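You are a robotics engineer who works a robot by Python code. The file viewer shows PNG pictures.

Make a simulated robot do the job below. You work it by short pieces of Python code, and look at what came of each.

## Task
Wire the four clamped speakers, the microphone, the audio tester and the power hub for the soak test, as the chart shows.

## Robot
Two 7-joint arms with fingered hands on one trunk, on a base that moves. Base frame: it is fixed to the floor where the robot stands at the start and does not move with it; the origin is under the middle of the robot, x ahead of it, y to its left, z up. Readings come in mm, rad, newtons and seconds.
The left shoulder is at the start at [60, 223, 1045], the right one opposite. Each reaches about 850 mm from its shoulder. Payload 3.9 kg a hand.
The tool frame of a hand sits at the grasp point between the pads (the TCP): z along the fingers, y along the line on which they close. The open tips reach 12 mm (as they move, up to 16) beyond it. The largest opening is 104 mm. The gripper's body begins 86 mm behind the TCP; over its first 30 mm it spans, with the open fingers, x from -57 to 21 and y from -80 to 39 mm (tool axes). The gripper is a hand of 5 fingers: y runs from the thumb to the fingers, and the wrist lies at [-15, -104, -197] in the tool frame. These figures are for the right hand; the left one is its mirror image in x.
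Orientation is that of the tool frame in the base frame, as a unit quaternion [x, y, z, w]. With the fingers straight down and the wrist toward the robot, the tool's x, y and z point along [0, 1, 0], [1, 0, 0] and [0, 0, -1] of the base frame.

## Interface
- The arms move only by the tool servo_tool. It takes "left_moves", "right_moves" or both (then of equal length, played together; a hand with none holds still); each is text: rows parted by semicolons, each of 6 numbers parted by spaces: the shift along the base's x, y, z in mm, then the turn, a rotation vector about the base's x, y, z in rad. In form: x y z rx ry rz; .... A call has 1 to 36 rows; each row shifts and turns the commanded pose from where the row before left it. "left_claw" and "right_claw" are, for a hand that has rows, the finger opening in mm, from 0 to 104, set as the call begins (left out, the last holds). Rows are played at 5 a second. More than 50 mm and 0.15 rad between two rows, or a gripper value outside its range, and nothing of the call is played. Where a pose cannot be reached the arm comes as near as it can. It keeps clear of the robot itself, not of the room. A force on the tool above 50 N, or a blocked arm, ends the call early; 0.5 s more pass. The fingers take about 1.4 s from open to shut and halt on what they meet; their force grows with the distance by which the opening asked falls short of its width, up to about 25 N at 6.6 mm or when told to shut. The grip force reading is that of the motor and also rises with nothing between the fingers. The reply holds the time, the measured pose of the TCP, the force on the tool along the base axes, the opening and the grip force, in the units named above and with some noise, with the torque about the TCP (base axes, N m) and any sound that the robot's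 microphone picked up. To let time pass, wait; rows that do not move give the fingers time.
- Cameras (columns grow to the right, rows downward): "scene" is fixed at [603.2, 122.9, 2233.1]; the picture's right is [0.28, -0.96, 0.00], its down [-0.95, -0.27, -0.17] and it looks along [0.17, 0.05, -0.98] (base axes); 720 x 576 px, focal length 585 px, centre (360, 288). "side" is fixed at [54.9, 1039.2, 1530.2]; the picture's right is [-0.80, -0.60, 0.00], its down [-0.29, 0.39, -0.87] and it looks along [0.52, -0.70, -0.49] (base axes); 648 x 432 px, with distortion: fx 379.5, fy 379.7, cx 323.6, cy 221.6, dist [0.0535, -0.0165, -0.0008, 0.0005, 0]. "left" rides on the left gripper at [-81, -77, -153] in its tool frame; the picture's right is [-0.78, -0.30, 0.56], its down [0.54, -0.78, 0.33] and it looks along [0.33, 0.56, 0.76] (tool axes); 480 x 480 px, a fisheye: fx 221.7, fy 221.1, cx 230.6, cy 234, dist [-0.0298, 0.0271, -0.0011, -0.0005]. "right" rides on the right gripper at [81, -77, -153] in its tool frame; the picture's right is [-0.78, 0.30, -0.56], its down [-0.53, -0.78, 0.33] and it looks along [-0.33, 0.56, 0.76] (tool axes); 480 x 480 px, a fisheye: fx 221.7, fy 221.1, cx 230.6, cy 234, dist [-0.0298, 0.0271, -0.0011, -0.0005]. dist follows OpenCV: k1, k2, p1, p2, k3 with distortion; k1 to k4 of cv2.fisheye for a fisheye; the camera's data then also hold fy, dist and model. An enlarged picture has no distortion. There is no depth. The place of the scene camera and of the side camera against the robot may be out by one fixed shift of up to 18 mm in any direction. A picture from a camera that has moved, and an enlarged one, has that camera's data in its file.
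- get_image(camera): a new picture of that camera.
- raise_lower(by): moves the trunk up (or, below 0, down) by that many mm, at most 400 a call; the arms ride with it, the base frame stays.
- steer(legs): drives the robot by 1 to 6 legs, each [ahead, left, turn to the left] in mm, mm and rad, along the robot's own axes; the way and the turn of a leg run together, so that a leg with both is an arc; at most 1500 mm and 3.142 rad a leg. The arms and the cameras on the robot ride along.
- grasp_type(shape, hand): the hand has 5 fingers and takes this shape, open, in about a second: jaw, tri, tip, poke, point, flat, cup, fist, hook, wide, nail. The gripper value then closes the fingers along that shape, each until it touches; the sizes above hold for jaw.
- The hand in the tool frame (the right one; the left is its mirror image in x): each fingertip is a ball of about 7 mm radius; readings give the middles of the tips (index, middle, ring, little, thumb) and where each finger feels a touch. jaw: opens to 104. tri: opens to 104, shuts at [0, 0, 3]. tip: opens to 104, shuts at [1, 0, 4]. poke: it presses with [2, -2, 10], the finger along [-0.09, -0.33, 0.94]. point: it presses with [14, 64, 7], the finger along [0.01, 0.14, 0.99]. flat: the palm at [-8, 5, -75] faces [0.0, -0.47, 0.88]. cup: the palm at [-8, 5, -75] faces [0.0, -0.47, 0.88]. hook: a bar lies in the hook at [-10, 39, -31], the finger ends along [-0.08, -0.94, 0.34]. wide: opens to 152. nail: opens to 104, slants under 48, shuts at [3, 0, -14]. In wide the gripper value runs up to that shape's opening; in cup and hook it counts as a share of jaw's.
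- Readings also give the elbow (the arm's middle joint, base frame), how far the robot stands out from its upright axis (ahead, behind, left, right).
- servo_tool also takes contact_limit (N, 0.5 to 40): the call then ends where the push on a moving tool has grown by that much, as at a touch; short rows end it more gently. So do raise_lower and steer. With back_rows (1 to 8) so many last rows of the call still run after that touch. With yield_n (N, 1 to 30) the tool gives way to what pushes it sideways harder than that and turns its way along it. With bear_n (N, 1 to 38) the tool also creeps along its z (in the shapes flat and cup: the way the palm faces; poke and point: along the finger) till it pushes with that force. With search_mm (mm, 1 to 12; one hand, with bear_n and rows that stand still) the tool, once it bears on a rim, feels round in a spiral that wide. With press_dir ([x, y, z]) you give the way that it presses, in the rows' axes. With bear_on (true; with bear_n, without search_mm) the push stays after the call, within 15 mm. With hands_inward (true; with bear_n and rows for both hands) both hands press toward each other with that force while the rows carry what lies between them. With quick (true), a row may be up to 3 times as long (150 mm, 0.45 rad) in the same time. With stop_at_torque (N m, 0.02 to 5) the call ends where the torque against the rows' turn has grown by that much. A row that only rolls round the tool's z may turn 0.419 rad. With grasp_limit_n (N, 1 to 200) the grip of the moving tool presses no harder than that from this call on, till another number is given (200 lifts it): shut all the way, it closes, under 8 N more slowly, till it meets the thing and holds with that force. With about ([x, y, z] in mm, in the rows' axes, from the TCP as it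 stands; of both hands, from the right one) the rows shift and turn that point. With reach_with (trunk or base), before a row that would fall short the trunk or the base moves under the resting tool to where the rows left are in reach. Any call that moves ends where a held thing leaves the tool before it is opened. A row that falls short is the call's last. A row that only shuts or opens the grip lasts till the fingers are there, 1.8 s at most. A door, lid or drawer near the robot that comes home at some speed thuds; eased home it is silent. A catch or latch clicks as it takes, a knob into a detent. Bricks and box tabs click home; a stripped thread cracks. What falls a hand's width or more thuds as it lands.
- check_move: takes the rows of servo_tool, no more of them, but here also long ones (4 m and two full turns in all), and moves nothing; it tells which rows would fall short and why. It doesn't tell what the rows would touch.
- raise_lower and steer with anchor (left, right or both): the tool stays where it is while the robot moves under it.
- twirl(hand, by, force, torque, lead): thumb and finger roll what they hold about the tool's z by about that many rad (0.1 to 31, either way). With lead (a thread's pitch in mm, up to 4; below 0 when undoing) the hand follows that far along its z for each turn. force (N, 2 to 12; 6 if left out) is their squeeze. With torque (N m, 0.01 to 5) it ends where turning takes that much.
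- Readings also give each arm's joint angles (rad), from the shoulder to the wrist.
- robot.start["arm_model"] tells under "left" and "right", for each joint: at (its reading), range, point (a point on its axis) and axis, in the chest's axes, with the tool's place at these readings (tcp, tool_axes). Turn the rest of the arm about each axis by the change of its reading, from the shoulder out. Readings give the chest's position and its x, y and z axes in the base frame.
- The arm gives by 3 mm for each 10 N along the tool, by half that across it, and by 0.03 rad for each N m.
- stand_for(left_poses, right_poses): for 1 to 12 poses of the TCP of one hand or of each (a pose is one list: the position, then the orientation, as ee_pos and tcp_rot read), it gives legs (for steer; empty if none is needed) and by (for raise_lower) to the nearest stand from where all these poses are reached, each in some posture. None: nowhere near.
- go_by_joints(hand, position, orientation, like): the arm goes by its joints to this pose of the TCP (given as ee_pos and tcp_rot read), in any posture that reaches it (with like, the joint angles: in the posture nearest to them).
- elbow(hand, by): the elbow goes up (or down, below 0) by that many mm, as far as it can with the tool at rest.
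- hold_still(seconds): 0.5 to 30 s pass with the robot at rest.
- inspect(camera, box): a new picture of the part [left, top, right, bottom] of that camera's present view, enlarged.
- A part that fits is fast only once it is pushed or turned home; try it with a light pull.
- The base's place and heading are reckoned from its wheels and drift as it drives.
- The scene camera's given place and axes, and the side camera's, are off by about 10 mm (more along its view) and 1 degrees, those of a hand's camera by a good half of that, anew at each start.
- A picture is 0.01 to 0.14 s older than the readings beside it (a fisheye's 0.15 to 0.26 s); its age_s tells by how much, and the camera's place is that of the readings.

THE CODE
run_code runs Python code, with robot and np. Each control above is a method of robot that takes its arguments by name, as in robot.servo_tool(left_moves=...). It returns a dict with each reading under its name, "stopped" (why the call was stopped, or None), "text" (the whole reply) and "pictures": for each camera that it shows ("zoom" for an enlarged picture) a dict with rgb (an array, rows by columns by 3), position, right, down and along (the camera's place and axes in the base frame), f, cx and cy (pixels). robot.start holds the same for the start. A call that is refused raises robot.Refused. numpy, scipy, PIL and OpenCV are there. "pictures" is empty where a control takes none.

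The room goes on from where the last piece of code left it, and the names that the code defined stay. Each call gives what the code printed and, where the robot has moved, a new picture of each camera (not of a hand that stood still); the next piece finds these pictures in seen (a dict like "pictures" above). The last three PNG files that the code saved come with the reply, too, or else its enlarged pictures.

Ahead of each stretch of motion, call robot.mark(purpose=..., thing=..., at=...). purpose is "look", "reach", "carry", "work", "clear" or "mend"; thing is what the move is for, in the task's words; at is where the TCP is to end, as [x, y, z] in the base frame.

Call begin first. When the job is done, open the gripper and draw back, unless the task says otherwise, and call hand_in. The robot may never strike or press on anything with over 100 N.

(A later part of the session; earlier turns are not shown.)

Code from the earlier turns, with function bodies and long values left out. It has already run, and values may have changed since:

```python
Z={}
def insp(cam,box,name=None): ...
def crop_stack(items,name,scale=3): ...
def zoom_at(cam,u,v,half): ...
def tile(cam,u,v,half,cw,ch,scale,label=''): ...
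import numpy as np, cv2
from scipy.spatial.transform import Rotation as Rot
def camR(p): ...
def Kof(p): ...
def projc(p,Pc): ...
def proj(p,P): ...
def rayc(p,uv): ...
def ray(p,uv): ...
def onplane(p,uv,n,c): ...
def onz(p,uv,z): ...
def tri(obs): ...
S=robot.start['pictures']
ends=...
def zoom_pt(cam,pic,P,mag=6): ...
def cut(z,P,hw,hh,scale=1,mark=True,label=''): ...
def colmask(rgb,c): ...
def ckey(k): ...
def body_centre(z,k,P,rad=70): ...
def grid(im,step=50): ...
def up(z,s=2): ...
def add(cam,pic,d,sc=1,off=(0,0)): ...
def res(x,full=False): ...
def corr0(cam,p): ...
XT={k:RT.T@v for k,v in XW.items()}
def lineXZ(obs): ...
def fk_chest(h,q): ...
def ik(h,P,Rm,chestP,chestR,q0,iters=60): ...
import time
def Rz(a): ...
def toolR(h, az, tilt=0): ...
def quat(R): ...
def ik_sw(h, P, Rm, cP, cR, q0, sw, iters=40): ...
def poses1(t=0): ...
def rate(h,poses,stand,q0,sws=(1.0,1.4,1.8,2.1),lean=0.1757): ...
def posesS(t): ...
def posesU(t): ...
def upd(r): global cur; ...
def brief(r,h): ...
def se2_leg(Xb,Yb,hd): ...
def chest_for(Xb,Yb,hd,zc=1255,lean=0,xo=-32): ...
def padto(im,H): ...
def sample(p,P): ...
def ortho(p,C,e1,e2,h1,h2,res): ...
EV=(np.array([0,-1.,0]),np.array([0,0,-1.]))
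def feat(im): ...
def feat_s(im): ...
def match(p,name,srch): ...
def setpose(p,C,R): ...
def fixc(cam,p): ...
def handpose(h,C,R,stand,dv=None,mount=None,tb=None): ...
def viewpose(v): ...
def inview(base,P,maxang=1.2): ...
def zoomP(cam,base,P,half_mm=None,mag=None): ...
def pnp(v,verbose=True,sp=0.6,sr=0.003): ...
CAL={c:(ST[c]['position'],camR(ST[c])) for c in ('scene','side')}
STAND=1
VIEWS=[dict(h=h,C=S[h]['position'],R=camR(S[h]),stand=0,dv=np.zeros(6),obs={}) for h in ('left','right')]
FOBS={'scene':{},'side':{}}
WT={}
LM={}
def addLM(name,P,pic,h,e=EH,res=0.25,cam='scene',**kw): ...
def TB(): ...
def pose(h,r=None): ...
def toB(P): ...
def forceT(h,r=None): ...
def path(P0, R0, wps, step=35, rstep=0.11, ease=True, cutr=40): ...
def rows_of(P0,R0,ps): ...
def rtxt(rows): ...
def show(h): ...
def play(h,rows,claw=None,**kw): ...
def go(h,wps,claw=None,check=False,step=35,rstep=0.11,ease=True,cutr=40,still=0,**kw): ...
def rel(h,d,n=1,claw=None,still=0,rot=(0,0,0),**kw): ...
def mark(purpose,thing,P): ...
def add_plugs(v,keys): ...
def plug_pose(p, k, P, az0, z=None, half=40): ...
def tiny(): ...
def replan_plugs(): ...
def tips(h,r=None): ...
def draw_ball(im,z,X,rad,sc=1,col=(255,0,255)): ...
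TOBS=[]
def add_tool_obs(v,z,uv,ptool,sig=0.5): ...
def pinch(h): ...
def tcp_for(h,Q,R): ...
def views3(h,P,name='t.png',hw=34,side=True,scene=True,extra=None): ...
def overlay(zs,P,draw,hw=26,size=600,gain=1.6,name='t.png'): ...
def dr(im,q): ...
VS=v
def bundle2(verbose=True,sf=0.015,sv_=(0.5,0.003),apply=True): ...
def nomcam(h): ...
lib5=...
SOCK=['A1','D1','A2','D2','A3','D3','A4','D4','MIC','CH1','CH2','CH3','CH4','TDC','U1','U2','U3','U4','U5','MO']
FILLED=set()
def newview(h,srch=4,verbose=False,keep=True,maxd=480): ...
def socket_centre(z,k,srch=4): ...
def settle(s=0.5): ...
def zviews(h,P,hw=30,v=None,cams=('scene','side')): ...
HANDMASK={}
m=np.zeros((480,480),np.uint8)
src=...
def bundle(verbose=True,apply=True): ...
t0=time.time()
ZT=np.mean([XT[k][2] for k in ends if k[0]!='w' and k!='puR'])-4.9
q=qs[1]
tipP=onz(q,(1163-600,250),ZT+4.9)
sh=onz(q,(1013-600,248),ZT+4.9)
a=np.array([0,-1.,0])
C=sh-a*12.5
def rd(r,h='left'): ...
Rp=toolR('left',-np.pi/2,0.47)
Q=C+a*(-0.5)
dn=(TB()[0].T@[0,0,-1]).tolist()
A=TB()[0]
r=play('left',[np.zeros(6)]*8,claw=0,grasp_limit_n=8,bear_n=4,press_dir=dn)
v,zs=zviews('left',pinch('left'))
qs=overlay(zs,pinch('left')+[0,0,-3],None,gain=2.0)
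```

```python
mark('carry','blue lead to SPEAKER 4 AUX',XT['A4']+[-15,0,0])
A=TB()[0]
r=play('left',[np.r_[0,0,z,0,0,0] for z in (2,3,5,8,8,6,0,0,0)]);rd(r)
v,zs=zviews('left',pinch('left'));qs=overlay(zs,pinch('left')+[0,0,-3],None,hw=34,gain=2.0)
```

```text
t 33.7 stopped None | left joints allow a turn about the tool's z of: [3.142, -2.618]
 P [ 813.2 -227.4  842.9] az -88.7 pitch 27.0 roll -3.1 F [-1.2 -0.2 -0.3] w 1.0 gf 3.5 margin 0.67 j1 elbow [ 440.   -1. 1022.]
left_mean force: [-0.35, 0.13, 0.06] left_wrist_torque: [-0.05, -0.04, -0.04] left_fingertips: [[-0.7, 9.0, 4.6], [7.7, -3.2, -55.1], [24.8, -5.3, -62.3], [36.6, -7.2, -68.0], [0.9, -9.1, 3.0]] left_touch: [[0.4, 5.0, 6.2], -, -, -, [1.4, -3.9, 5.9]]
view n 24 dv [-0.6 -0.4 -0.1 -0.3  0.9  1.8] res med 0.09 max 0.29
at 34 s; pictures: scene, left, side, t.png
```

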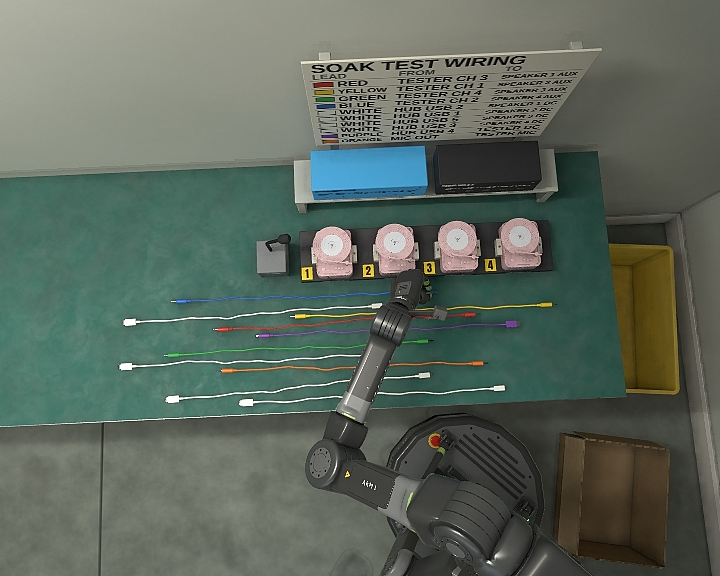

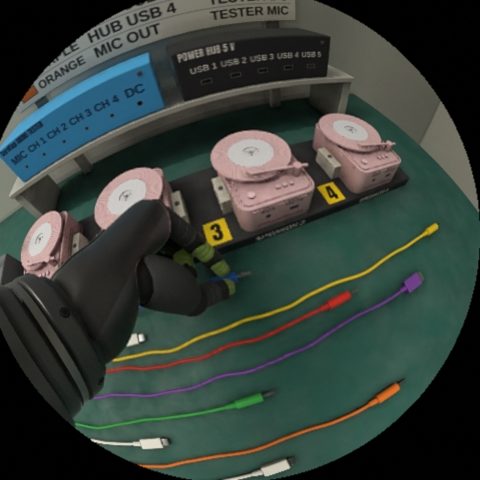

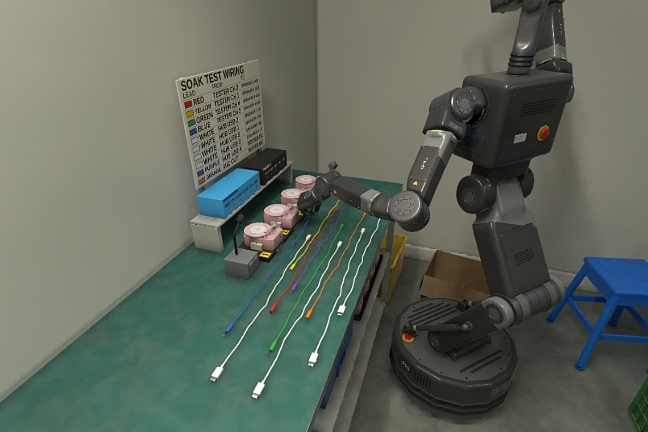

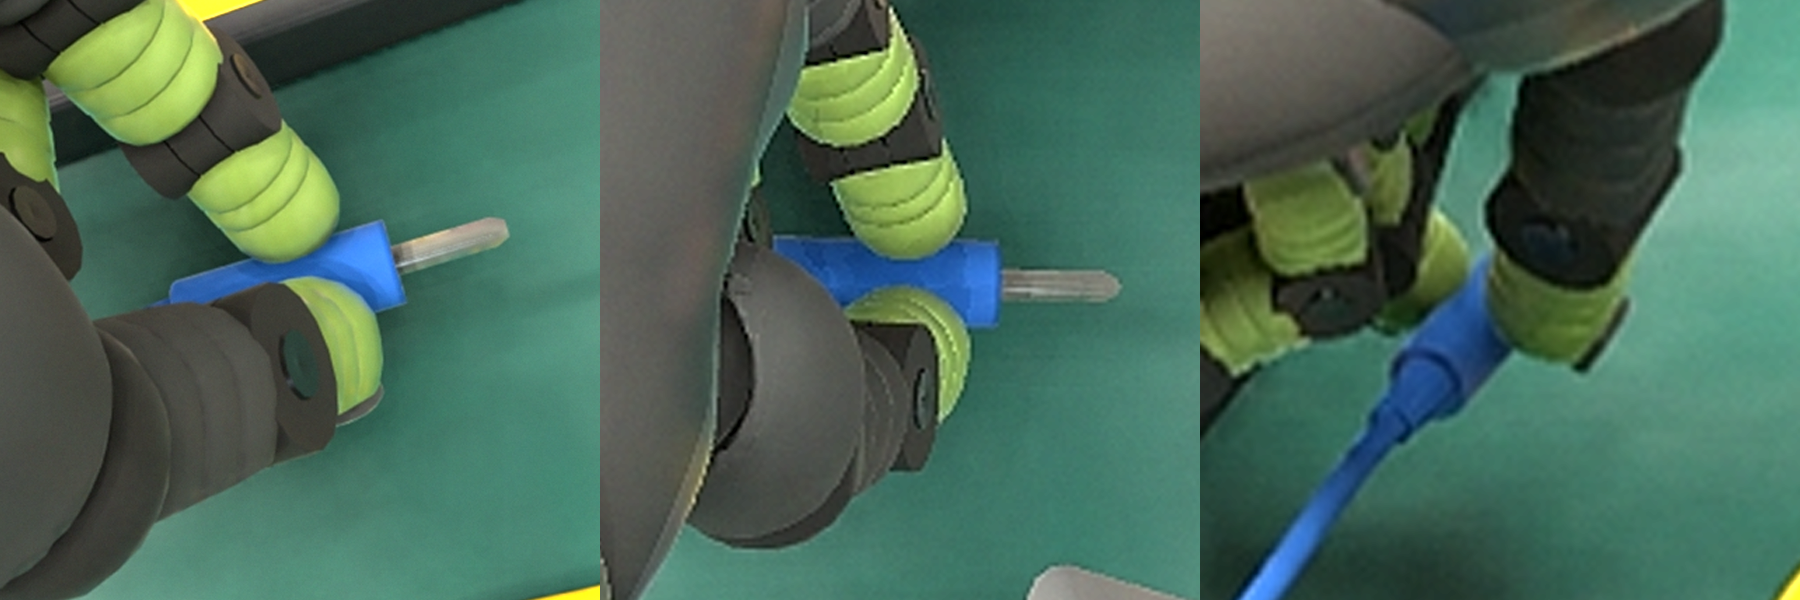

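```python
lib6=r'''
from scipy.optimize import minimize
from scipy.ndimage import map_coordinates
DIM={'J':dict(body=(4.8,),L=25.5,metal=(1.75,),ml=13.6,ch=1.5),'B':dict(body=(4.8,),L=25.5,metal=(2.75,),ml=9.0,ch=1.5),
     'C':dict(body=(5.85,3.25),L=25.3,metal=(4.15,1.25),ml=6.8,ch=1.0),'A':dict(body=(7.9,4.0),L=25.3,metal=(6.0,2.25),ml=9.0,ch=1.5)}
def kind(k): return 'B' if k=='puL' else 'A' if (k=='puR' or k[-1]=='A') else 'C' if k[-1]=='C' else 'J'
def ring(d,s,shr=0,rr=0.0):
    if len(d)==1:
        t=np.arange(20)*np.pi/10;return np.c_[np.full(20,s),(d[0]-shr)*np.cos(t),(d[0]-shr)*np.sin(t)]
    w,h=d[0]-shr,d[1]-shr
    return np.array([[s,a*(w-(rr if j else 0)),b*(h-(0 if j else rr))] for a in(1,-1) for b in(1,-1) for j in(0,1)])
def model(kd,D=None):
    D=DIM[kd] if D is None else D
    rr=0.7 if len(D['body'])==2 else 0
    body=np.vstack([ring(D['body'],-0.5,0,rr),ring(D['body'],0,0.4,rr),ring(D['body'],-D['L']+0.5,0,rr),ring(D['body'],-D['L'],0.4,rr)])
    met=np.vstack([ring(D['metal'],0),ring(D['metal'],D['ml']-D['ch']),ring(D['metal'],D['ml'],min(0.8,D['ch']*0.55))])
    return body,met
def plugR(az,pit,rol=0):
    return Rot.from_euler('ZYX',[az,-pit,rol]).as_matrix()
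def contour(uv,step):
    h=cv2.convexHull(uv.astype(np.float32),clockwise=False)[:,0].astype(float);h2=np.roll(h,-1,0);e=h2-h;L=np.linalg.norm(e,axis=1)+1e-9
    cs=np.r_[0,np.cumsum(L)];n=max(8,int(cs[-1]/step));s=(np.arange(n)+0.5)*cs[-1]/n;i=np.searchsorted(cs,s)-1
    p=h[i]+e[i]*((s-cs[i])/L[i])[:,None];nr=np.c_[e[i,1],-e[i,0]]/L[i][:,None]
    if ((p-h.mean(0))*nr).sum()<0: nr=-nr
    return p,nr,h,cs[-1]/n
def inside(h,p):
    e=np.roll(h,-1,0)-h;c=e[None,:,0]*(p[:,None,1]-h[None,:,1])-e[None,:,1]*(p[:,None,0]-h[None,:,0])
    return (c>=0).all(1)|(c<=0).all(1)
def softmask(rgb,c):
    f=rgb.astype(np.float32);s=f.sum(2)+20;r,g,b=f[...,0]/s,f[...,1]/s,f[...,2]/s
    sg=lambda x:np.clip(x,0,1)
    if c=='bl': return sg((b-np.maximum(r,g)-0.03)/0.17)
    if c=='re': return sg((r-np.maximum(g,b)-0.15)/0.25)
    if c=='or': return sg((r-b-0.17)/0.25)*sg((r-g-0.03)/0.12)
    if c=='ye': return sg((np.minimum(r,g)-b-0.13)/0.17)*sg((r-g+0.03)/0.05)
    if c=='gr': return sg((g-np.maximum(r,b)-0.13)/0.14)
    if c=='pu': return sg((b-g-0.03)/0.15)*sg((r-g)/0.05)
    v=f.min(2);top=np.percentile(v,99)
    return sg((v/top-0.35)/0.35)*sg((0.065-np.abs(r-g))/0.035)*sg((0.10-(g-b))/0.05)
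def recentre(z,P,hw,size):
    ppm=z['f']/((P-z['position'])@z['along']);s=size/2/(hw*ppm);u,v_=proj(z,P)[0]
    q=dict(z);q['f']=z['f']*s;q['cx']=(z['cx']-u)*s+size/2;q['cy']=(z['cy']-v_)*s+size/2
    if 'fy' in q: q['fy']=z['fy']*s
    Mx=np.array([[s,0,(0.5-u)*s+size/2-0.5],[0,s,(0.5-v_)*s+size/2-0.5]])
    q['rgb']=cv2.warpAffine(z['rgb'],Mx,(size,size),flags=cv2.INTER_CUBIC,borderMode=cv2.BORDER_REPLICATE);return q
def fit_plug(zs,k,O0,az0,pit0=0,rol0=0,sp=(1.5,1.5,1.5),sa=(0.1,0.15,0.1),D=None,wts=None,seed=0):
    kd=kind(k);body,met=model(kd,D);O0=np.array(O0,float);V=[];PP=8.0
    for z in zs:
        q=recentre(z,O0,32,512);sm=softmask(q['rgb'],ckey(k));lab=cv2.cvtColor(q['rgb'],cv2.COLOR_RGB2LAB).astype(np.float32)*[0.6,1.6,1.6];G={}
        for sg in (5,2.5,1.3):
            a=cv2.GaussianBlur(np.dstack([sm,lab]).astype(np.float32),(0,0),sg)
            G[sg]=(cv2.Sobel(a,-1,1,0,ksize=1)*0.5*sg*2.5,cv2.Sobel(a,-1,0,1,ksize=1)*0.5*sg*2.5)
        V.append((q,camR(q),G))
    wts=wts or [1]*len(zs);sig=np.r_[sp,sa];x00=np.r_[O0,az0,pit0,rol0]
    def score(y,sg):
        x=x00+y*sig;R=plugR(*x[3:]);B=body@R.T+x[:3];Mm=met@R.T+x[:3];tot=0
        for (q,Rc,G),w in zip(V,wts):
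            p,n,hb,dl=contour(projc(q,(B-q['position'])@Rc.T),5);p2,n2,hm,dl2=contour(projc(q,(Mm-q['position'])@Rc.T),4)
            o=~inside(hb,p2);p2=p2[o];n2=n2[o]
            pa=np.clip(np.vstack([p,p2])-0.5,0,510.9).astype(np.float32);na=np.vstack([n,n2])
            gx=cv2.remap(G[sg][0],pa[None,:,0].copy(),pa[None,:,1].copy(),cv2.INTER_LINEAR)[0];gy=cv2.remap(G[sg][1],pa[None,:,0].copy(),pa[None,:,1].copy(),cv2.INTER_LINEAR)[0]
            g=gx*na[:,:1]+gy*na[:,1:];nb=len(p)
            tot+=w*(np.clip(-g[:nb,0],-0.2,1).sum()*dl+1.3*np.tanh(np.linalg.norm(g[nb:,1:],axis=1)/30).sum()*dl2)/PP
        return -tot+0.6*(y**2).sum()
    rng=np.random.default_rng(seed);free=np.array([1,1,1,1,1,0 if kd in'JB' else 1.])
    mu=np.zeros(6);sd=free.copy()
    for sg,N,its in ((5,150,4),(2.5,80,5),(1.3,60,8)):
        sd=np.maximum(sd,free*{5:1,2.5:0.3,1.3:0.15}[sg]);Cv=np.diag(sd**2)
        for it in range(its):
            Y=rng.multivariate_normal(mu,Cv+1e-12*np.eye(6),N)*free;Y[0]=mu;s=np.array([score(y,sg) for y in Y]);el=Y[np.argsort(s)[:max(10,N//7)]]
            Cv=0.3*Cv+0.7*((el-mu).T@(el-mu))/len(el);mu=el.mean(0)
        sd=np.sqrt(np.diag(Cv))
    x=x00+mu*sig;R=plugR(*x[3:]);D=D or DIM[kd]
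    return dict(O=x[:3],R=R,az=x[3],pit=x[4],rol=x[5],tip=x[:3]+R[:,0]*D['ml'],score=-score(mu,1.3),k=k,D=D)
def draw_plug(im,q,F,col=(255,0,255)):
    for part in model(kind(F['k']),F['D']):
        h=cv2.convexHull(proj(q,part@F['R'].T+F['O']).astype(np.float32))[:,0]-0.5
        cv2.polylines(im,[(h*8).astype(np.int32)],True,col,1,cv2.LINE_AA,3)
def draw_sock(im,q,k,col=(0,255,255)):
    d={'U':(6.6,2.9),'D':(4.7,1.7)}.get(k[0],(2.9,) if k=='TDC' else (2.0,))
    h=cv2.convexHull(proj(q,ring(d,0)+XT[k]).astype(np.float32))[:,0]-0.5;cv2.polylines(im,[(h*8).astype(np.int32)],True,col,1,cv2.LINE_AA,3)
def pfit(F): print(' plug O',F['O'].round(1),'tip',F['tip'].round(2),'az %.1f pit %.1f rol %.1f score %.0f'%(*np.degrees([F['az'],F['pit'],F['rol']]),F['score']))
'''
exec(lib6)
bundle();zs=[setpose(zs[0],*viewpose(v)),fixc('scene',zs[1]),fixc('side',zs[2])]
t0=time.time();F=fit_plug(zs,'blR',pinch('left')+[0,-12.5,-4],-np.pi/2);pfit(F);print(time.time()-t0)
F2=fit_plug(zs[:2],'blR',pinch('left')+[0,-12.5,-4],-np.pi/2,seed=1);pfit(F2)
qs=overlay(zs,F['O']+[0,6,0],lambda im,q:draw_plug(im,q,F),hw=26,gain=1.8)
print(pinch('left'))
```

```text
BA med [0.15, 0.18] [0.08, 0.05, 0.05, 0.04, 0.06] mounts [[7.3, -2.7, -4.6, 8.2, 6.2, 2.4], [-2.3, -0.0, 5.9, -1.6, -3.9, -1.6]] stand [-4.91  -1.294 -0.314]
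 dv [[-0.5, 0.1, -0.1, -0.8, -3.5, -3.0], [1.8, -1.2, -4.8, -0.1, -2.1, -1.2], [0.5, -0.3, -0.8, -0.0, 1.4, 0.2], [0.1, -0.0, 0.3, -1.1, 1.5, -0.2], [-0.4, -0.2, -0.2, 0.3, 0.1, 1.3]]
 A1 [861.1   7.8 839.9] A4 [ 860.9 -441.2  839.8] U5 [1032. -446.  927.] plug z 806.0
 plug O [ 814.4 -240.8  833.8] tip [ 813.47 -254.34  833.97] az -93.8 pit 0.6 rol 0.0 score 72
4.722692012786865
 plug O [ 814.3 -240.8  833.9] tip [ 813.46 -254.34  834.  ] az -93.7 pit 0.5 rol 0.0 score 65
[ 812.917 -229.138  839.85 ]
at 34 s; pictures: t.png
```

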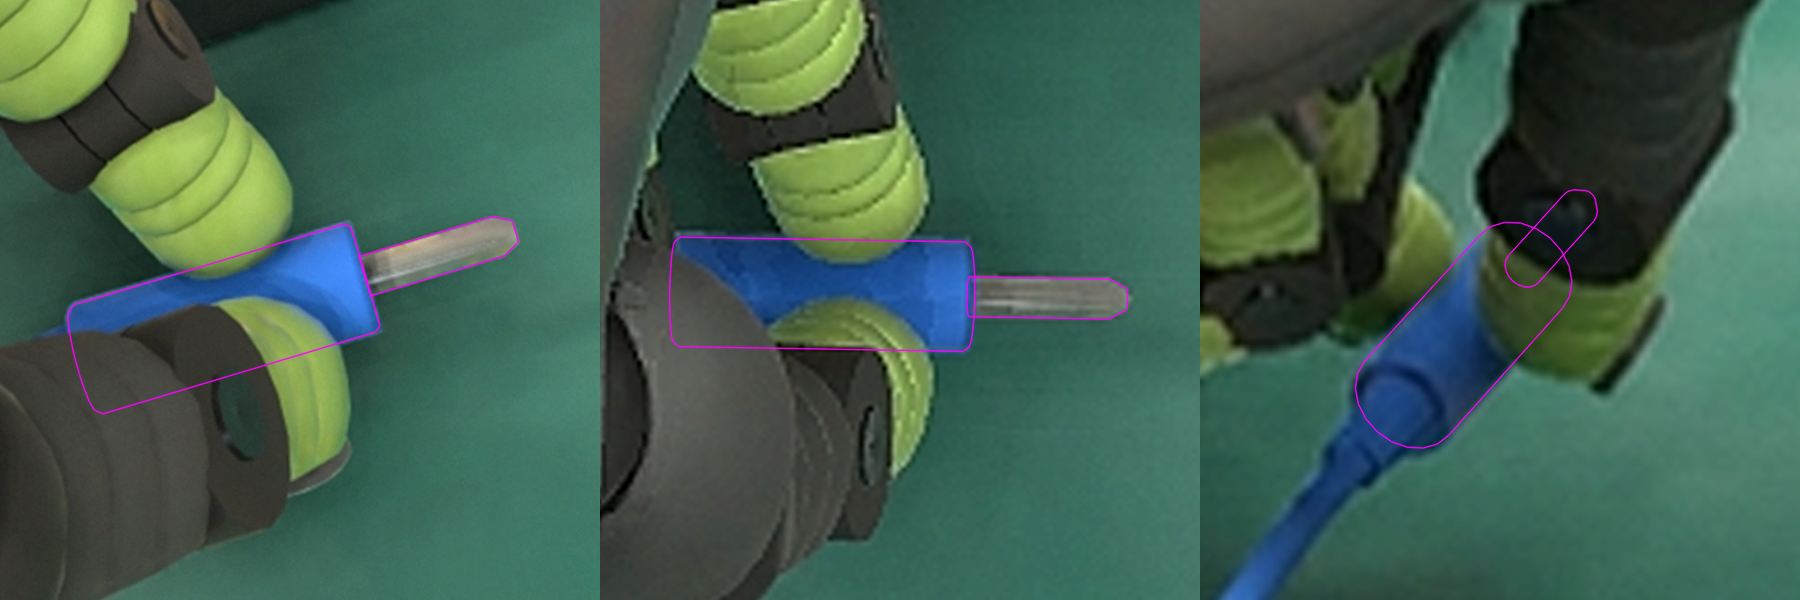

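```python
HOLD={}
def set_hold(h,F):
    P,R=pose(h);HOLD[h]=dict(o=R.T@(F['O']-P),R=R.T@F['R'],k=F['k'],D=F['D'])
def plug_now(h):
    P,R=pose(h);H=HOLD[h];Rp=R@H['R'];O=P+R@H['o'];e=Rot.from_matrix(Rp).as_euler('ZYX')
    return dict(O=O,R=Rp,az=e[0],pit=-e[1],rol=e[2],tip=O+Rp[:,0]*H['D']['ml'],k=H['k'],D=H['D'],score=0)
SAZ={k:0.0 for k in SOCK}
def hand_for(h,sock,gap,roll=None,off=(0,0,0),pit=0):
    # hand pose that puts the held plug's tip 'gap' before the socket; roll: wanted hand roll for round plugs
    H=HOLD[h];Rp=plugR(SAZ[sock],pit);a=Rp[:,0]
    if kind(H['k']) in 'JB':
        R=Rp@H['R'].T;y=R[:,1];yy=Rp.T@y;c=np.arctan2(yy[2],yy[1]);want=(roll or 0) if h=='left' else np.pi-(roll or 0)
        Rp=Rp@Rot.from_rotvec([want-c,0,0]).as_matrix()
    R=Rp@H['R'].T;O=XT[sock]+np.array(off)-a*(gap+H['D']['ml'])
    return O-R@H['o'],R
def midR(R0,R1,s): return Rot.from_rotvec(Rot.from_matrix(R1@R0.T).as_rotvec()*s).as_matrix()@R0
set_hold('left',F)
P0,R0=pose('left')
for roll in (0,-0.2):
    P1,R1=hand_for('left','A4',10,roll)
    wps=[(np.array([795,-330,865.]),midR(R0,R1,0.45)),(P1+[-22,8,6],R1),(P1,R1)]
    go('left',wps,check=True,step=25,rstep=0.1,cutr=25)
tiny()
```

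```text
20 rows: every row is in reach
left fingertips at the last pose, as now bent (base frame): [[924.0, -155.0, 845.0], [897.0, -178.0, 894.0], [881.0, -187.0, 893.0], [869.0, -194.0, 893.0], [930.0, -172.0, 846.0]]
20 rows: every row is in reach
left fingertips at the last pose, as now bent (base frame): [[924.0, -153.0, 843.0], [894.0, -168.0, 894.0], [877.0, -177.0, 893.0], [866.0, -183.0, 894.0], [930.0, -170.0, 847.0]]
at 34 s; pictures: scene, side, t.png
```

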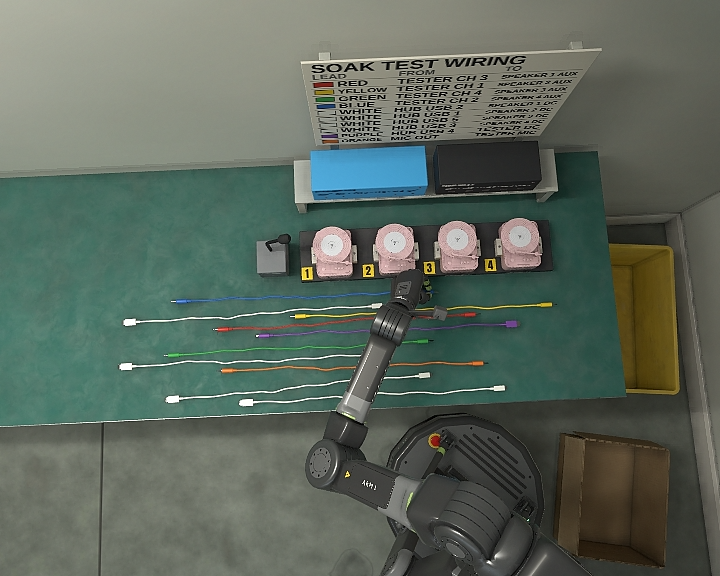

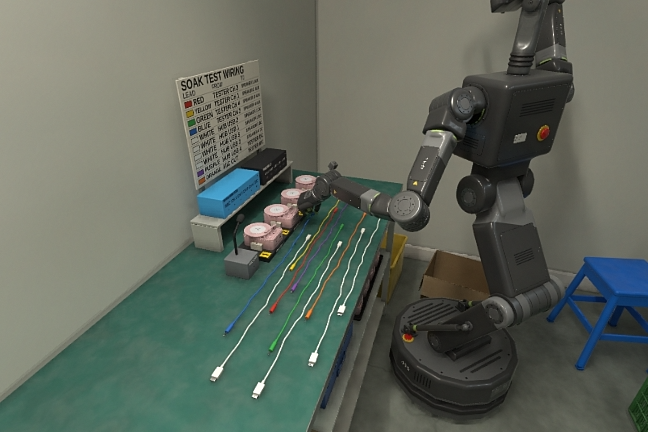

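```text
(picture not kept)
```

```python
def measure(h,sock,hw=26,gain=1.6,sp=(1.5,1.5,1.5),sa=(0.12,0.2,0.08),cams=('scene','side'),wts=None):
    N=plug_now(h);v,zs=zviews(h,N['O'],cams=cams)
    F=fit_plug(zs,N['k'],N['O'],N['az'],N['pit'],N['rol'],sp=sp,sa=sa,D=N['D'],wts=wts);pfit(F)
    print(' moved in hand',(F['O']-N['O']).round(1),np.degrees([F['az']-N['az'],F['pit']-N['pit']]).round(1),'tip-socket',(F['tip']-XT[sock]).round(2))
    def d(im,q): draw_plug(im,q,F);draw_sock(im,q,sock)
    overlay(zs,F['O']+F['R'][:,0]*2,d,hw=hw,gain=gain,size=500);return F,v,zs
P1,R1=hand_for('left','A4',10,-0.15)
wps=[(np.array([795,-330,865.]),midR(R0,R1,0.45)),(P1+[-22,8,6],R1),(P1,R1)]
r=go('left',wps,step=18,rstep=0.085,cutr=25,still=3);rd(r);print(P1)
F,v,zs=measure('left','A4')
```

```text
t 35.6 stopped stopped in row 8 (left hand): the held thing left the tool; the commanded pose is now the measured one | left joints allow a turn about the tool's z of: [6.109, -3.665] ; stopped in row 8 (left hand): the held thing left the tool; the commanded pose is now the measured one
 P [ 802.9 -284.8  855.3] az -64.6 pitch 27.8 roll -4.1 F [ 0.6  0.9 -0.2] w 1.2 gf 5.2 margin 0.51 j4 elbow [419. -88. 960.]
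left_wrist_torque: [0.03, 0.02, -0.02] left_fingertips: [[-2.0, 6.9, 3.0], [7.7, -3.3, -55.9], [24.7, -4.8, -63.9], [36.3, -5.6, -68.6], [0.3, -5.1, 1.8]]
[ 824.001 -442.187  849.152]
view n 21 dv [ 10.4  -0.4  -0.5 -10.7 -18.8 -32.3] res med 0.08 max 0.22 
 plug O [ 809.3 -295.1  846.4] tip [ 811.71 -308.34  848.63] az -79.8 pit 9.3 rol -1.0 score 4
 moved in hand [0.2 1.9 0. ] [-9.7  7.8] tip-socket [-49.24 132.88   8.81]
at 36 s; pictures: scene, left, side, t.png
```

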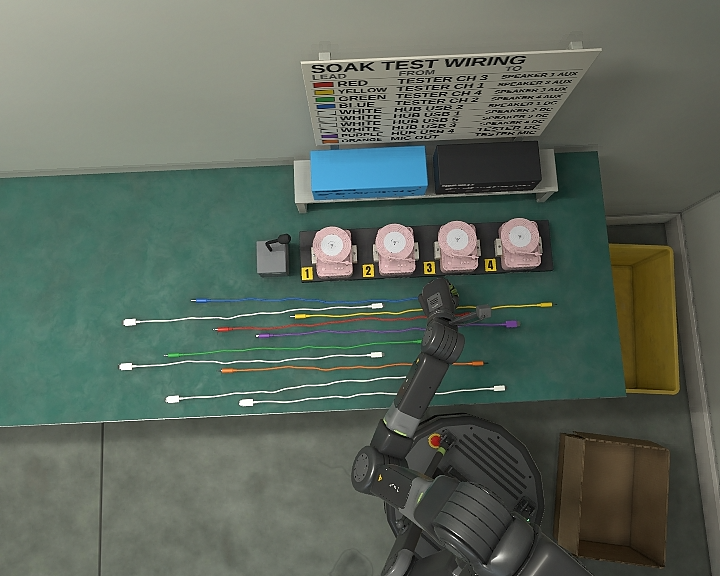

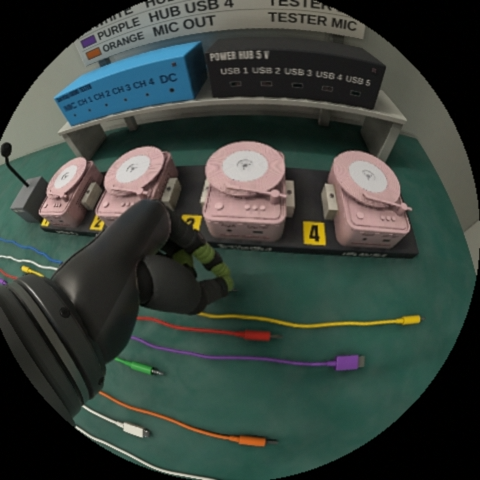

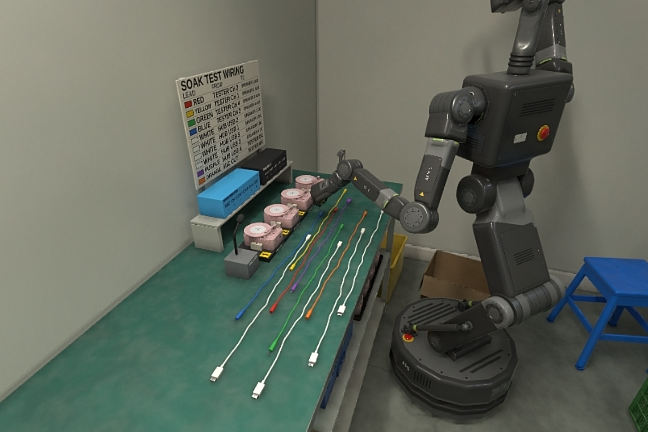

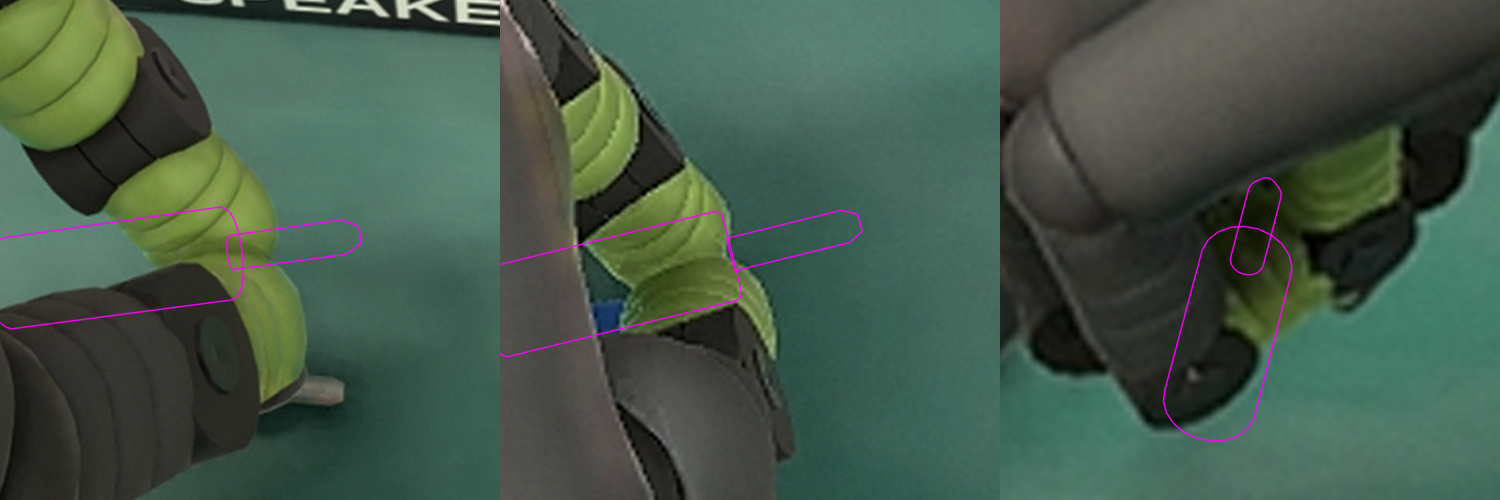

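```python
VIEWS[-1]['loose']=True;VIEWS.pop()
mark('mend','blue lead, right plug',[806,-275,806])
Rp=toolR('left',-np.pi/2,0)
go('left',[(np.array([783,-275,850.]),Rp)],claw=20,step=15,rstep=0.11)
r=upd(robot.grasp_type(shape='nail',hand='left'))
r=go('left',[(np.array([797,-275,835.]),Rp)],claw=16,step=3,ease=False,still=4);rd(r)
PIN={'left':np.array([-2.8,-0.5,-14.]),'right':np.array([2.8,-0.5,-14.])}
v,zs=zviews('left',pinch('left')+[5,0,-20],hw=60);qs=overlay(zs,pinch('left')+[5,0,-15],None,hw=62,gain=1.6,size=640)
```

```text
t 37.8 stopped None | left joints allow a turn about the tool's z of: [4.014, -3.491]
 P [ 784.3 -275.9  849.9] az -89.7 pitch -0.1 roll -0.1 F [-0.2  1.1  0.7] w 19.5 gf 0.0 margin 0.48 j4 elbow [474. -47. 993.]
t 41.9 stopped None | left joints allow a turn about the tool's z of: [3.84, -3.491]
 P [ 797.2 -274.1  834.6] az -90.1 pitch 0.0 roll -0.3 F [-0.1 -0.3  0.3] w 16.5 gf 0.1 margin 0.55 j4 elbow [476. -54. 992.]
left_mean force: [-0.1, 0.14, 0.1] left_wrist_torque: [-0.03, -0.01, 0.01] left_fingertips: [[-2.8, 16.2, -14.4], [9.1, -4.8, -47.3], [24.9, -8.3, -56.5], [36.2, -8.4, -61.9], [-1.9, -15.6, -15.6]]
view n 17 dv [ 0.3 -1.3 -0.8  3.2 -0.4 -1.1] res med 0.02 max 0.10
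at 42 s; pictures: scene, left, side, t.png
```

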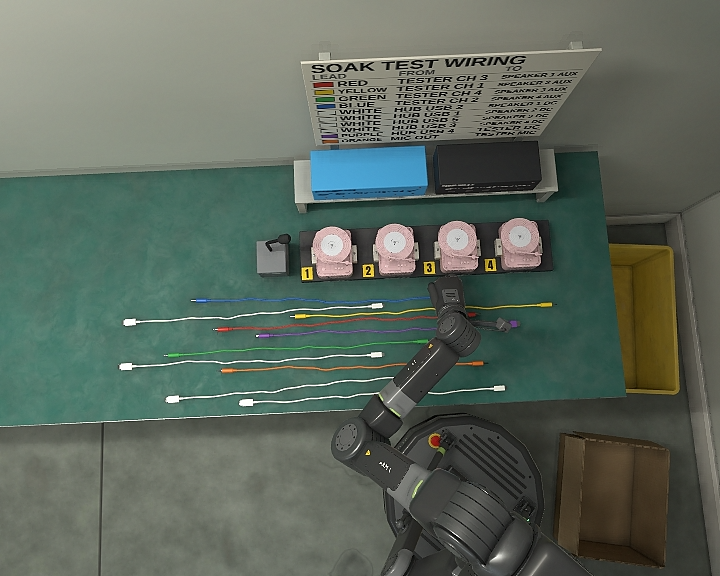

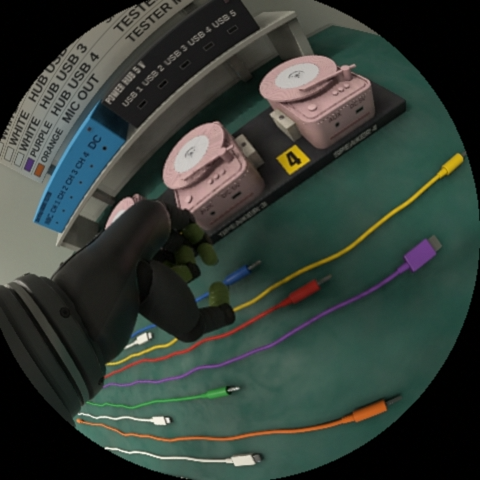

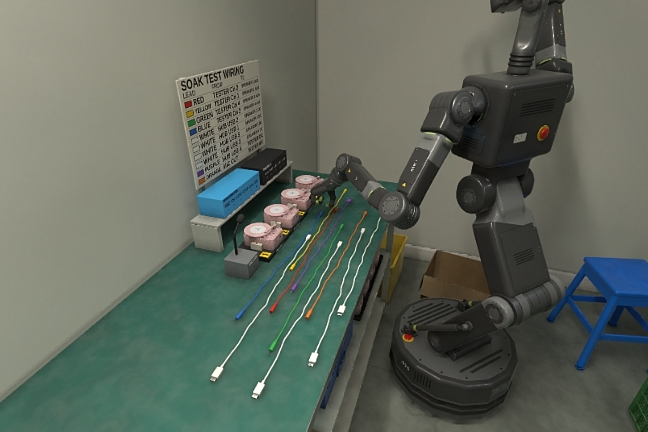

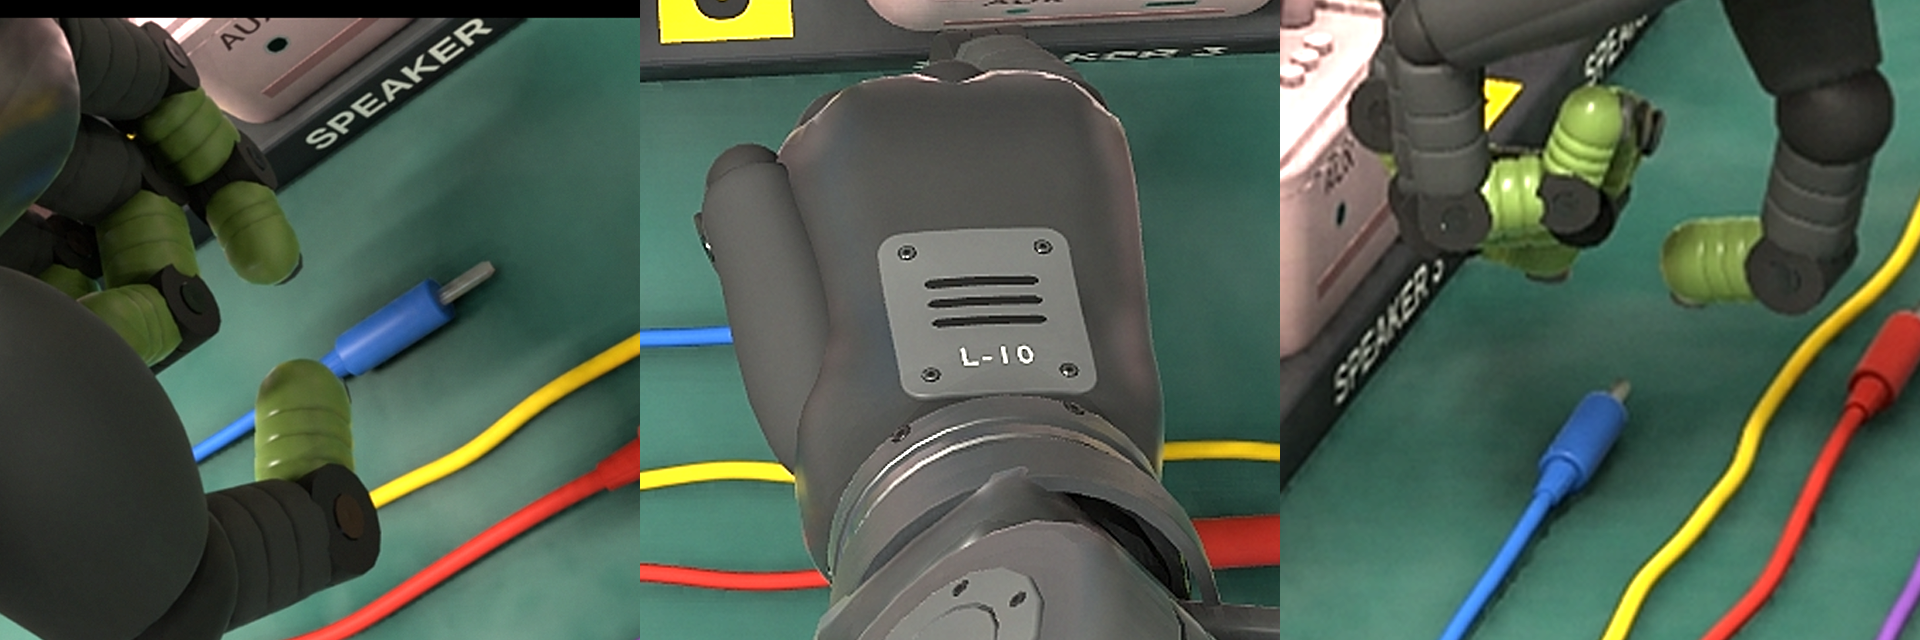

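```python
P,R=pose('left');q=qs[0]
def in_tool(q,uv,xt):
    n=R[:,0];X=onplane(q,uv,n,n@P+xt);return (R.T@(X-P)).round(1)
for nm,uv,xt in [('idx tip',(266,250),-2.8),('idx DIP',(255,160),-11.5),('idx PIP',(177,55),-14),('th tip',(303,405),-2),('th IP',(348,517),-11),('mid DIP',(192,295),3)]: print(nm,in_tool(q,uv,xt))
q=qs[2]
for nm,uv,xt in [('th IP',(1790,282),7),('th tip',(1702,263),-2),('th nail',(1688,306),2),('idx nail',(1550,280),0),('idx PIP',(1372,113),2),('lit PIP',(1457,215),52),('lit DIP',(1568,205),48)]: print(nm,in_tool(q,(uv[0]-1280,uv[1]),xt))
O0=onz(qs[0],(437,302),ZT+4.8)
F=fit_plug([zs[0],zs[2]],'blR',O0,-np.pi/2,sa=(0.15,0.02,0.1));pfit(F)
v2,zs2=zviews('left',F['O'],v=v,cams=('side',));F=fit_plug(zs2,'blR',F['O'],F['az'],sa=(0.1,0.02,0.1));pfit(F)
_=overlay(zs2,F['O'],lambda im,q:draw_plug(im,q,F),size=400)
sc=fixc('scene',Z['sc_s34']);print('plate',onz(sc,(400,1040-576),XT['Ln4'][2]),onz(sc,(645,1019-576),XT['Ln4'][2]),XT['Ln4'],ZT)
```

```text
idx tip [ -2.8  17.2 -10.8]
idx DIP [-11.5  29.7 -19.6]
idx PIP [-14.   44.2 -39.4]
th tip [ -2.  -15.  -12.4]
th IP [-11.  -39.1 -23.5]
mid DIP [  3.    5.8 -29. ]
th IP [  7.  -37.2 -18.8]
th tip [ -2.  -16.6 -15.2]
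th nail [  2.  -15.1  -7.6]
idx nail [ 0.  13.8 -7.6]
idx PIP [  2.   49.  -38.9]
lit PIP [ 52.   13.1 -46.6]
lit DIP [ 48.   -7.3 -50. ]
 plug O [ 806.1 -290.5  805.1] tip [ 806.3  -304.05  805.2 ] az -89.3 pit 0.4 rol 0.0 score 53
 plug O [ 806.2 -290.5  805. ] tip [ 806.39 -304.11  805.1 ] az -89.2 pit 0.3 rol 0.0 score 61
plate [ 856.262 -437.33   818.231] [ 860.22  -537.786  818.231] [ 876.943 -387.295  818.231] 800.8116886604453
at 42 s; pictures: t.png
```

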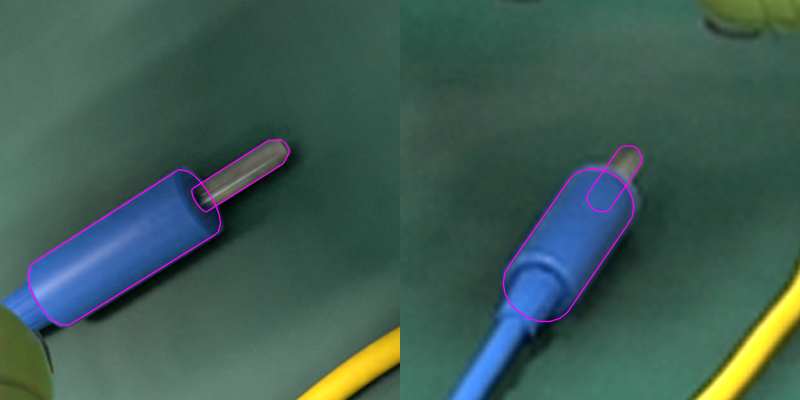

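```python
ZT=800.2
a=F['R'][:,0].copy();a[2]=0;Rp=toolR('left',F['az'],0)
Q=F['O']-a*14+[-2.2,0,0];Pn=tcp_for('left',Q,Rp);Pn[2]=ZT-7.5+3
r=go('left',[(Pn+[0,0,20],Rp),(Pn,Rp)],step=5,cutr=5,contact_limit=4)
r=play('left',[np.zeros(6)]*5,bear_n=3.5,press_dir=dn,bear_on=True);rd(r);print(tips('left')[[0,4]].round(1))
r=play('left',[np.zeros(6)]*7,claw=0,grasp_limit_n=5,bear_n=3,press_dir=dn);rd(r);print(tips('left')[[0,4]].round(1))
mark('carry','blue lead to SPEAKER 4 AUX',XT['A4']+[-15,0,0])
r=play('left',[np.r_[0,0,z,0,0,0] for z in (3,6,8,8,8,4,0,0,0)]);rd(r)
v,zs=zviews('left',pinch('left'),cams=('side',))
F=fit_plug(zs,'blR',pinch('left')+a*14+[0,0,-2],F['az']);pfit(F);print(pinch('left'))
qs=overlay(zs,pinch('left')+a*5,lambda im,q:draw_plug(im,q,F),hw=28,gain=1.8,size=700)
```

```text
t 44.6 stopped None | left joints allow a turn about the tool's z of: [3.84, -3.316]
 P [ 803.8 -273.6  794.9] az -89.0 pitch 0.0 roll 0.2 F [ 0.2 -0.2  0.5] w 16.5 gf 0.0 margin 0.67 j4 elbow [470. -59. 985.]
t 45.9 stopped None | left joints allow a turn about the tool's z of: [3.665, -3.316]
 P [ 803.9 -273.5  793.1] az -89.2 pitch 0.1 roll 0.5 F [ 0.6 -0.5  4.8] w 16.8 gf 0.1 margin 0.68 j4 elbow [472. -60. 984.]
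left_mean force: [0.54, -0.02, 1.01] left_wrist_torque: [-0.01, -0.03, -0.04] left_fingertips: [[-2.8, 16.2, -14.4], [9.1, -4.8, -47.3], [24.9, -8.3, -56.5], [36.2, -8.4, -61.9], [-1.9, -15.6, -15.6]] left_touch: [[-5.9, 14.1, -6.9], -, -, -, [-2.0, -16.3, -7.4]]
[[ 820.  -276.   807.6]
 [ 788.2 -275.6  808.6]]
t 47.8 stopped None | left joints allow a turn about the tool's z of: [3.665, -3.316]
 P [ 804.  -273.4  792.7] az -89.2 pitch 0.1 roll 0.3 F [1.4 0.1 2.8] w 7.3 gf 5.3 margin 0.68 j4 elbow [471. -63. 986.]
left_mean force: [0.86, 0.37, 3.19] left_wrist_torque: [0.0, -0.02, 0.0] left_fingertips: [[-3.9, 9.1, -14.5], [9.9, -3.7, -56.6], [24.5, -5.8, -63.2], [35.8, -6.8, -69.3], [-1.6, -11.3, -15.6]] left_touch: [[-4.0, 7.1, -10.9], -, -, -, [-2.9, -5.5, -14.0]]
[[ 813.1 -277.1  807.3]
 [ 792.6 -275.1  808.2]]
t 49.7 stopped None | left joints allow a turn about the tool's z of: [3.84, -3.491]
 P [ 804.9 -273.6  828.5] az -89.2 pitch 0.0 roll 0.2 F [-0.2 -0.2 -0.1] w 6.7 gf 5.0 margin 0.59 j4 elbow [477. -57. 990.]
left_mean force: [-0.5, 0.1, -0.26] left_wrist_torque: [-0.01, -0.02, -0.01] left_fingertips: [[-3.8, 8.8, -13.8], [9.9, -3.7, -56.6], [24.9, -5.2, -63.8], [35.8, -6.8, -69.3], [-2.5, -11.7, -15.5]] left_touch: [[-2.7, 3.9, -11.4], -, -, -, [-3.0, -6.0, -12.8]]
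view n 17 dv [ 0.5 -0.7 -0.6  3.6  0.1 -0.5] res med 0.01 max 0.10 
 plug O [ 802.7 -290.5  840.4] tip [ 802.47 -304.13  840.39] az -91.1 pit 0.1 rol 0.0 score 41
[ 804.393 -276.376  842.5  ]
at 50 s; pictures: scene, left, side, t.png
```

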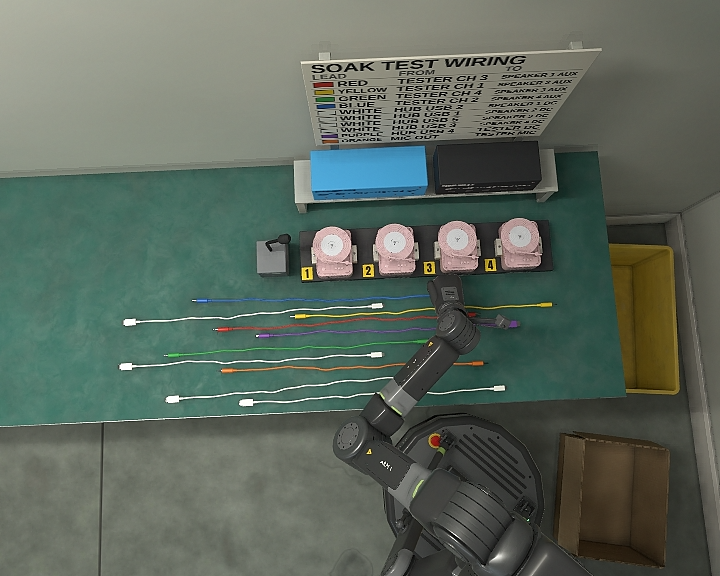

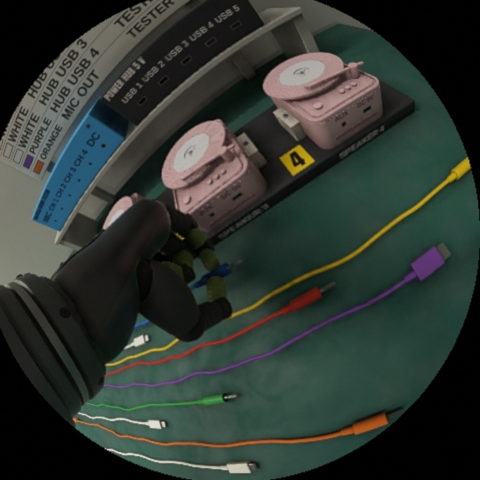

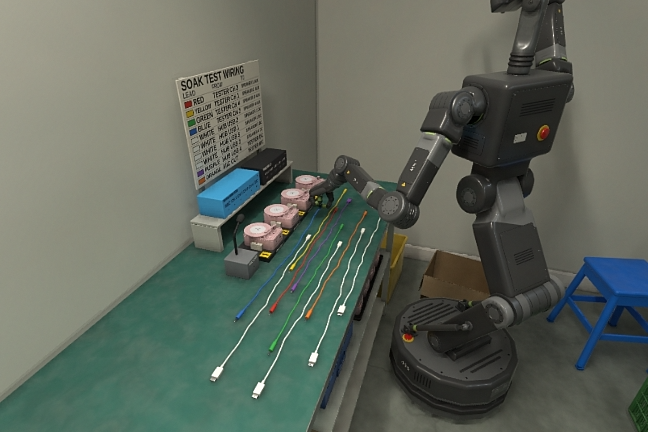

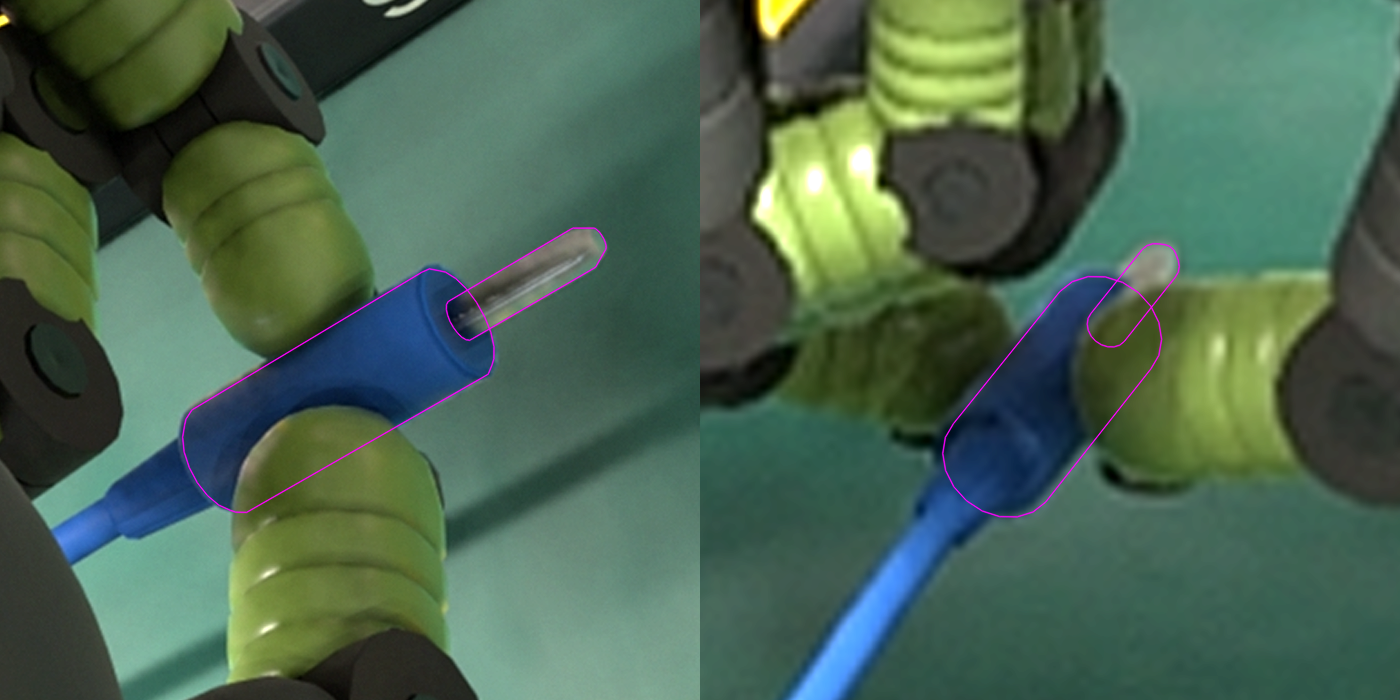

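```python
set_hold('left',F);print(HOLD['left']['o'])
P,R=pose('left');q=qs[0]
v,zs3=zviews('left',pinch('left'),hw=60,v=v,cams=('side',));q3=overlay(zs3,pinch('left')+[0,0,10],None,hw=55,gain=2.0,size=800)
for nm,uv,xt in [('idx DIP',(283,68),-11.5),('mid DIP',(55,355),3)]: print(nm,in_tool(q,uv,xt))
for nm,uv,xt in [('th IP',(1365,405),7),('th nail',(1150,490),2),('idx nail',(915,440),0),('idx underside',(780,405),-3)]: print(nm,in_tool(qs[1],(uv[0]-700,uv[1]),xt))
```

```text
[-16.93   -2.373 -11.866]
idx DIP [-11.5  24.2 -17.2]
mid DIP [  3.   -0.4 -36.7]
th IP [  7.  -31.5 -21.3]
th nail [  2.  -12.1  -8.1]
idx nail [-0.   8.3 -8.3]
idx underside [-3.  20.7 -8. ]
at 50 s; pictures: t.png
```

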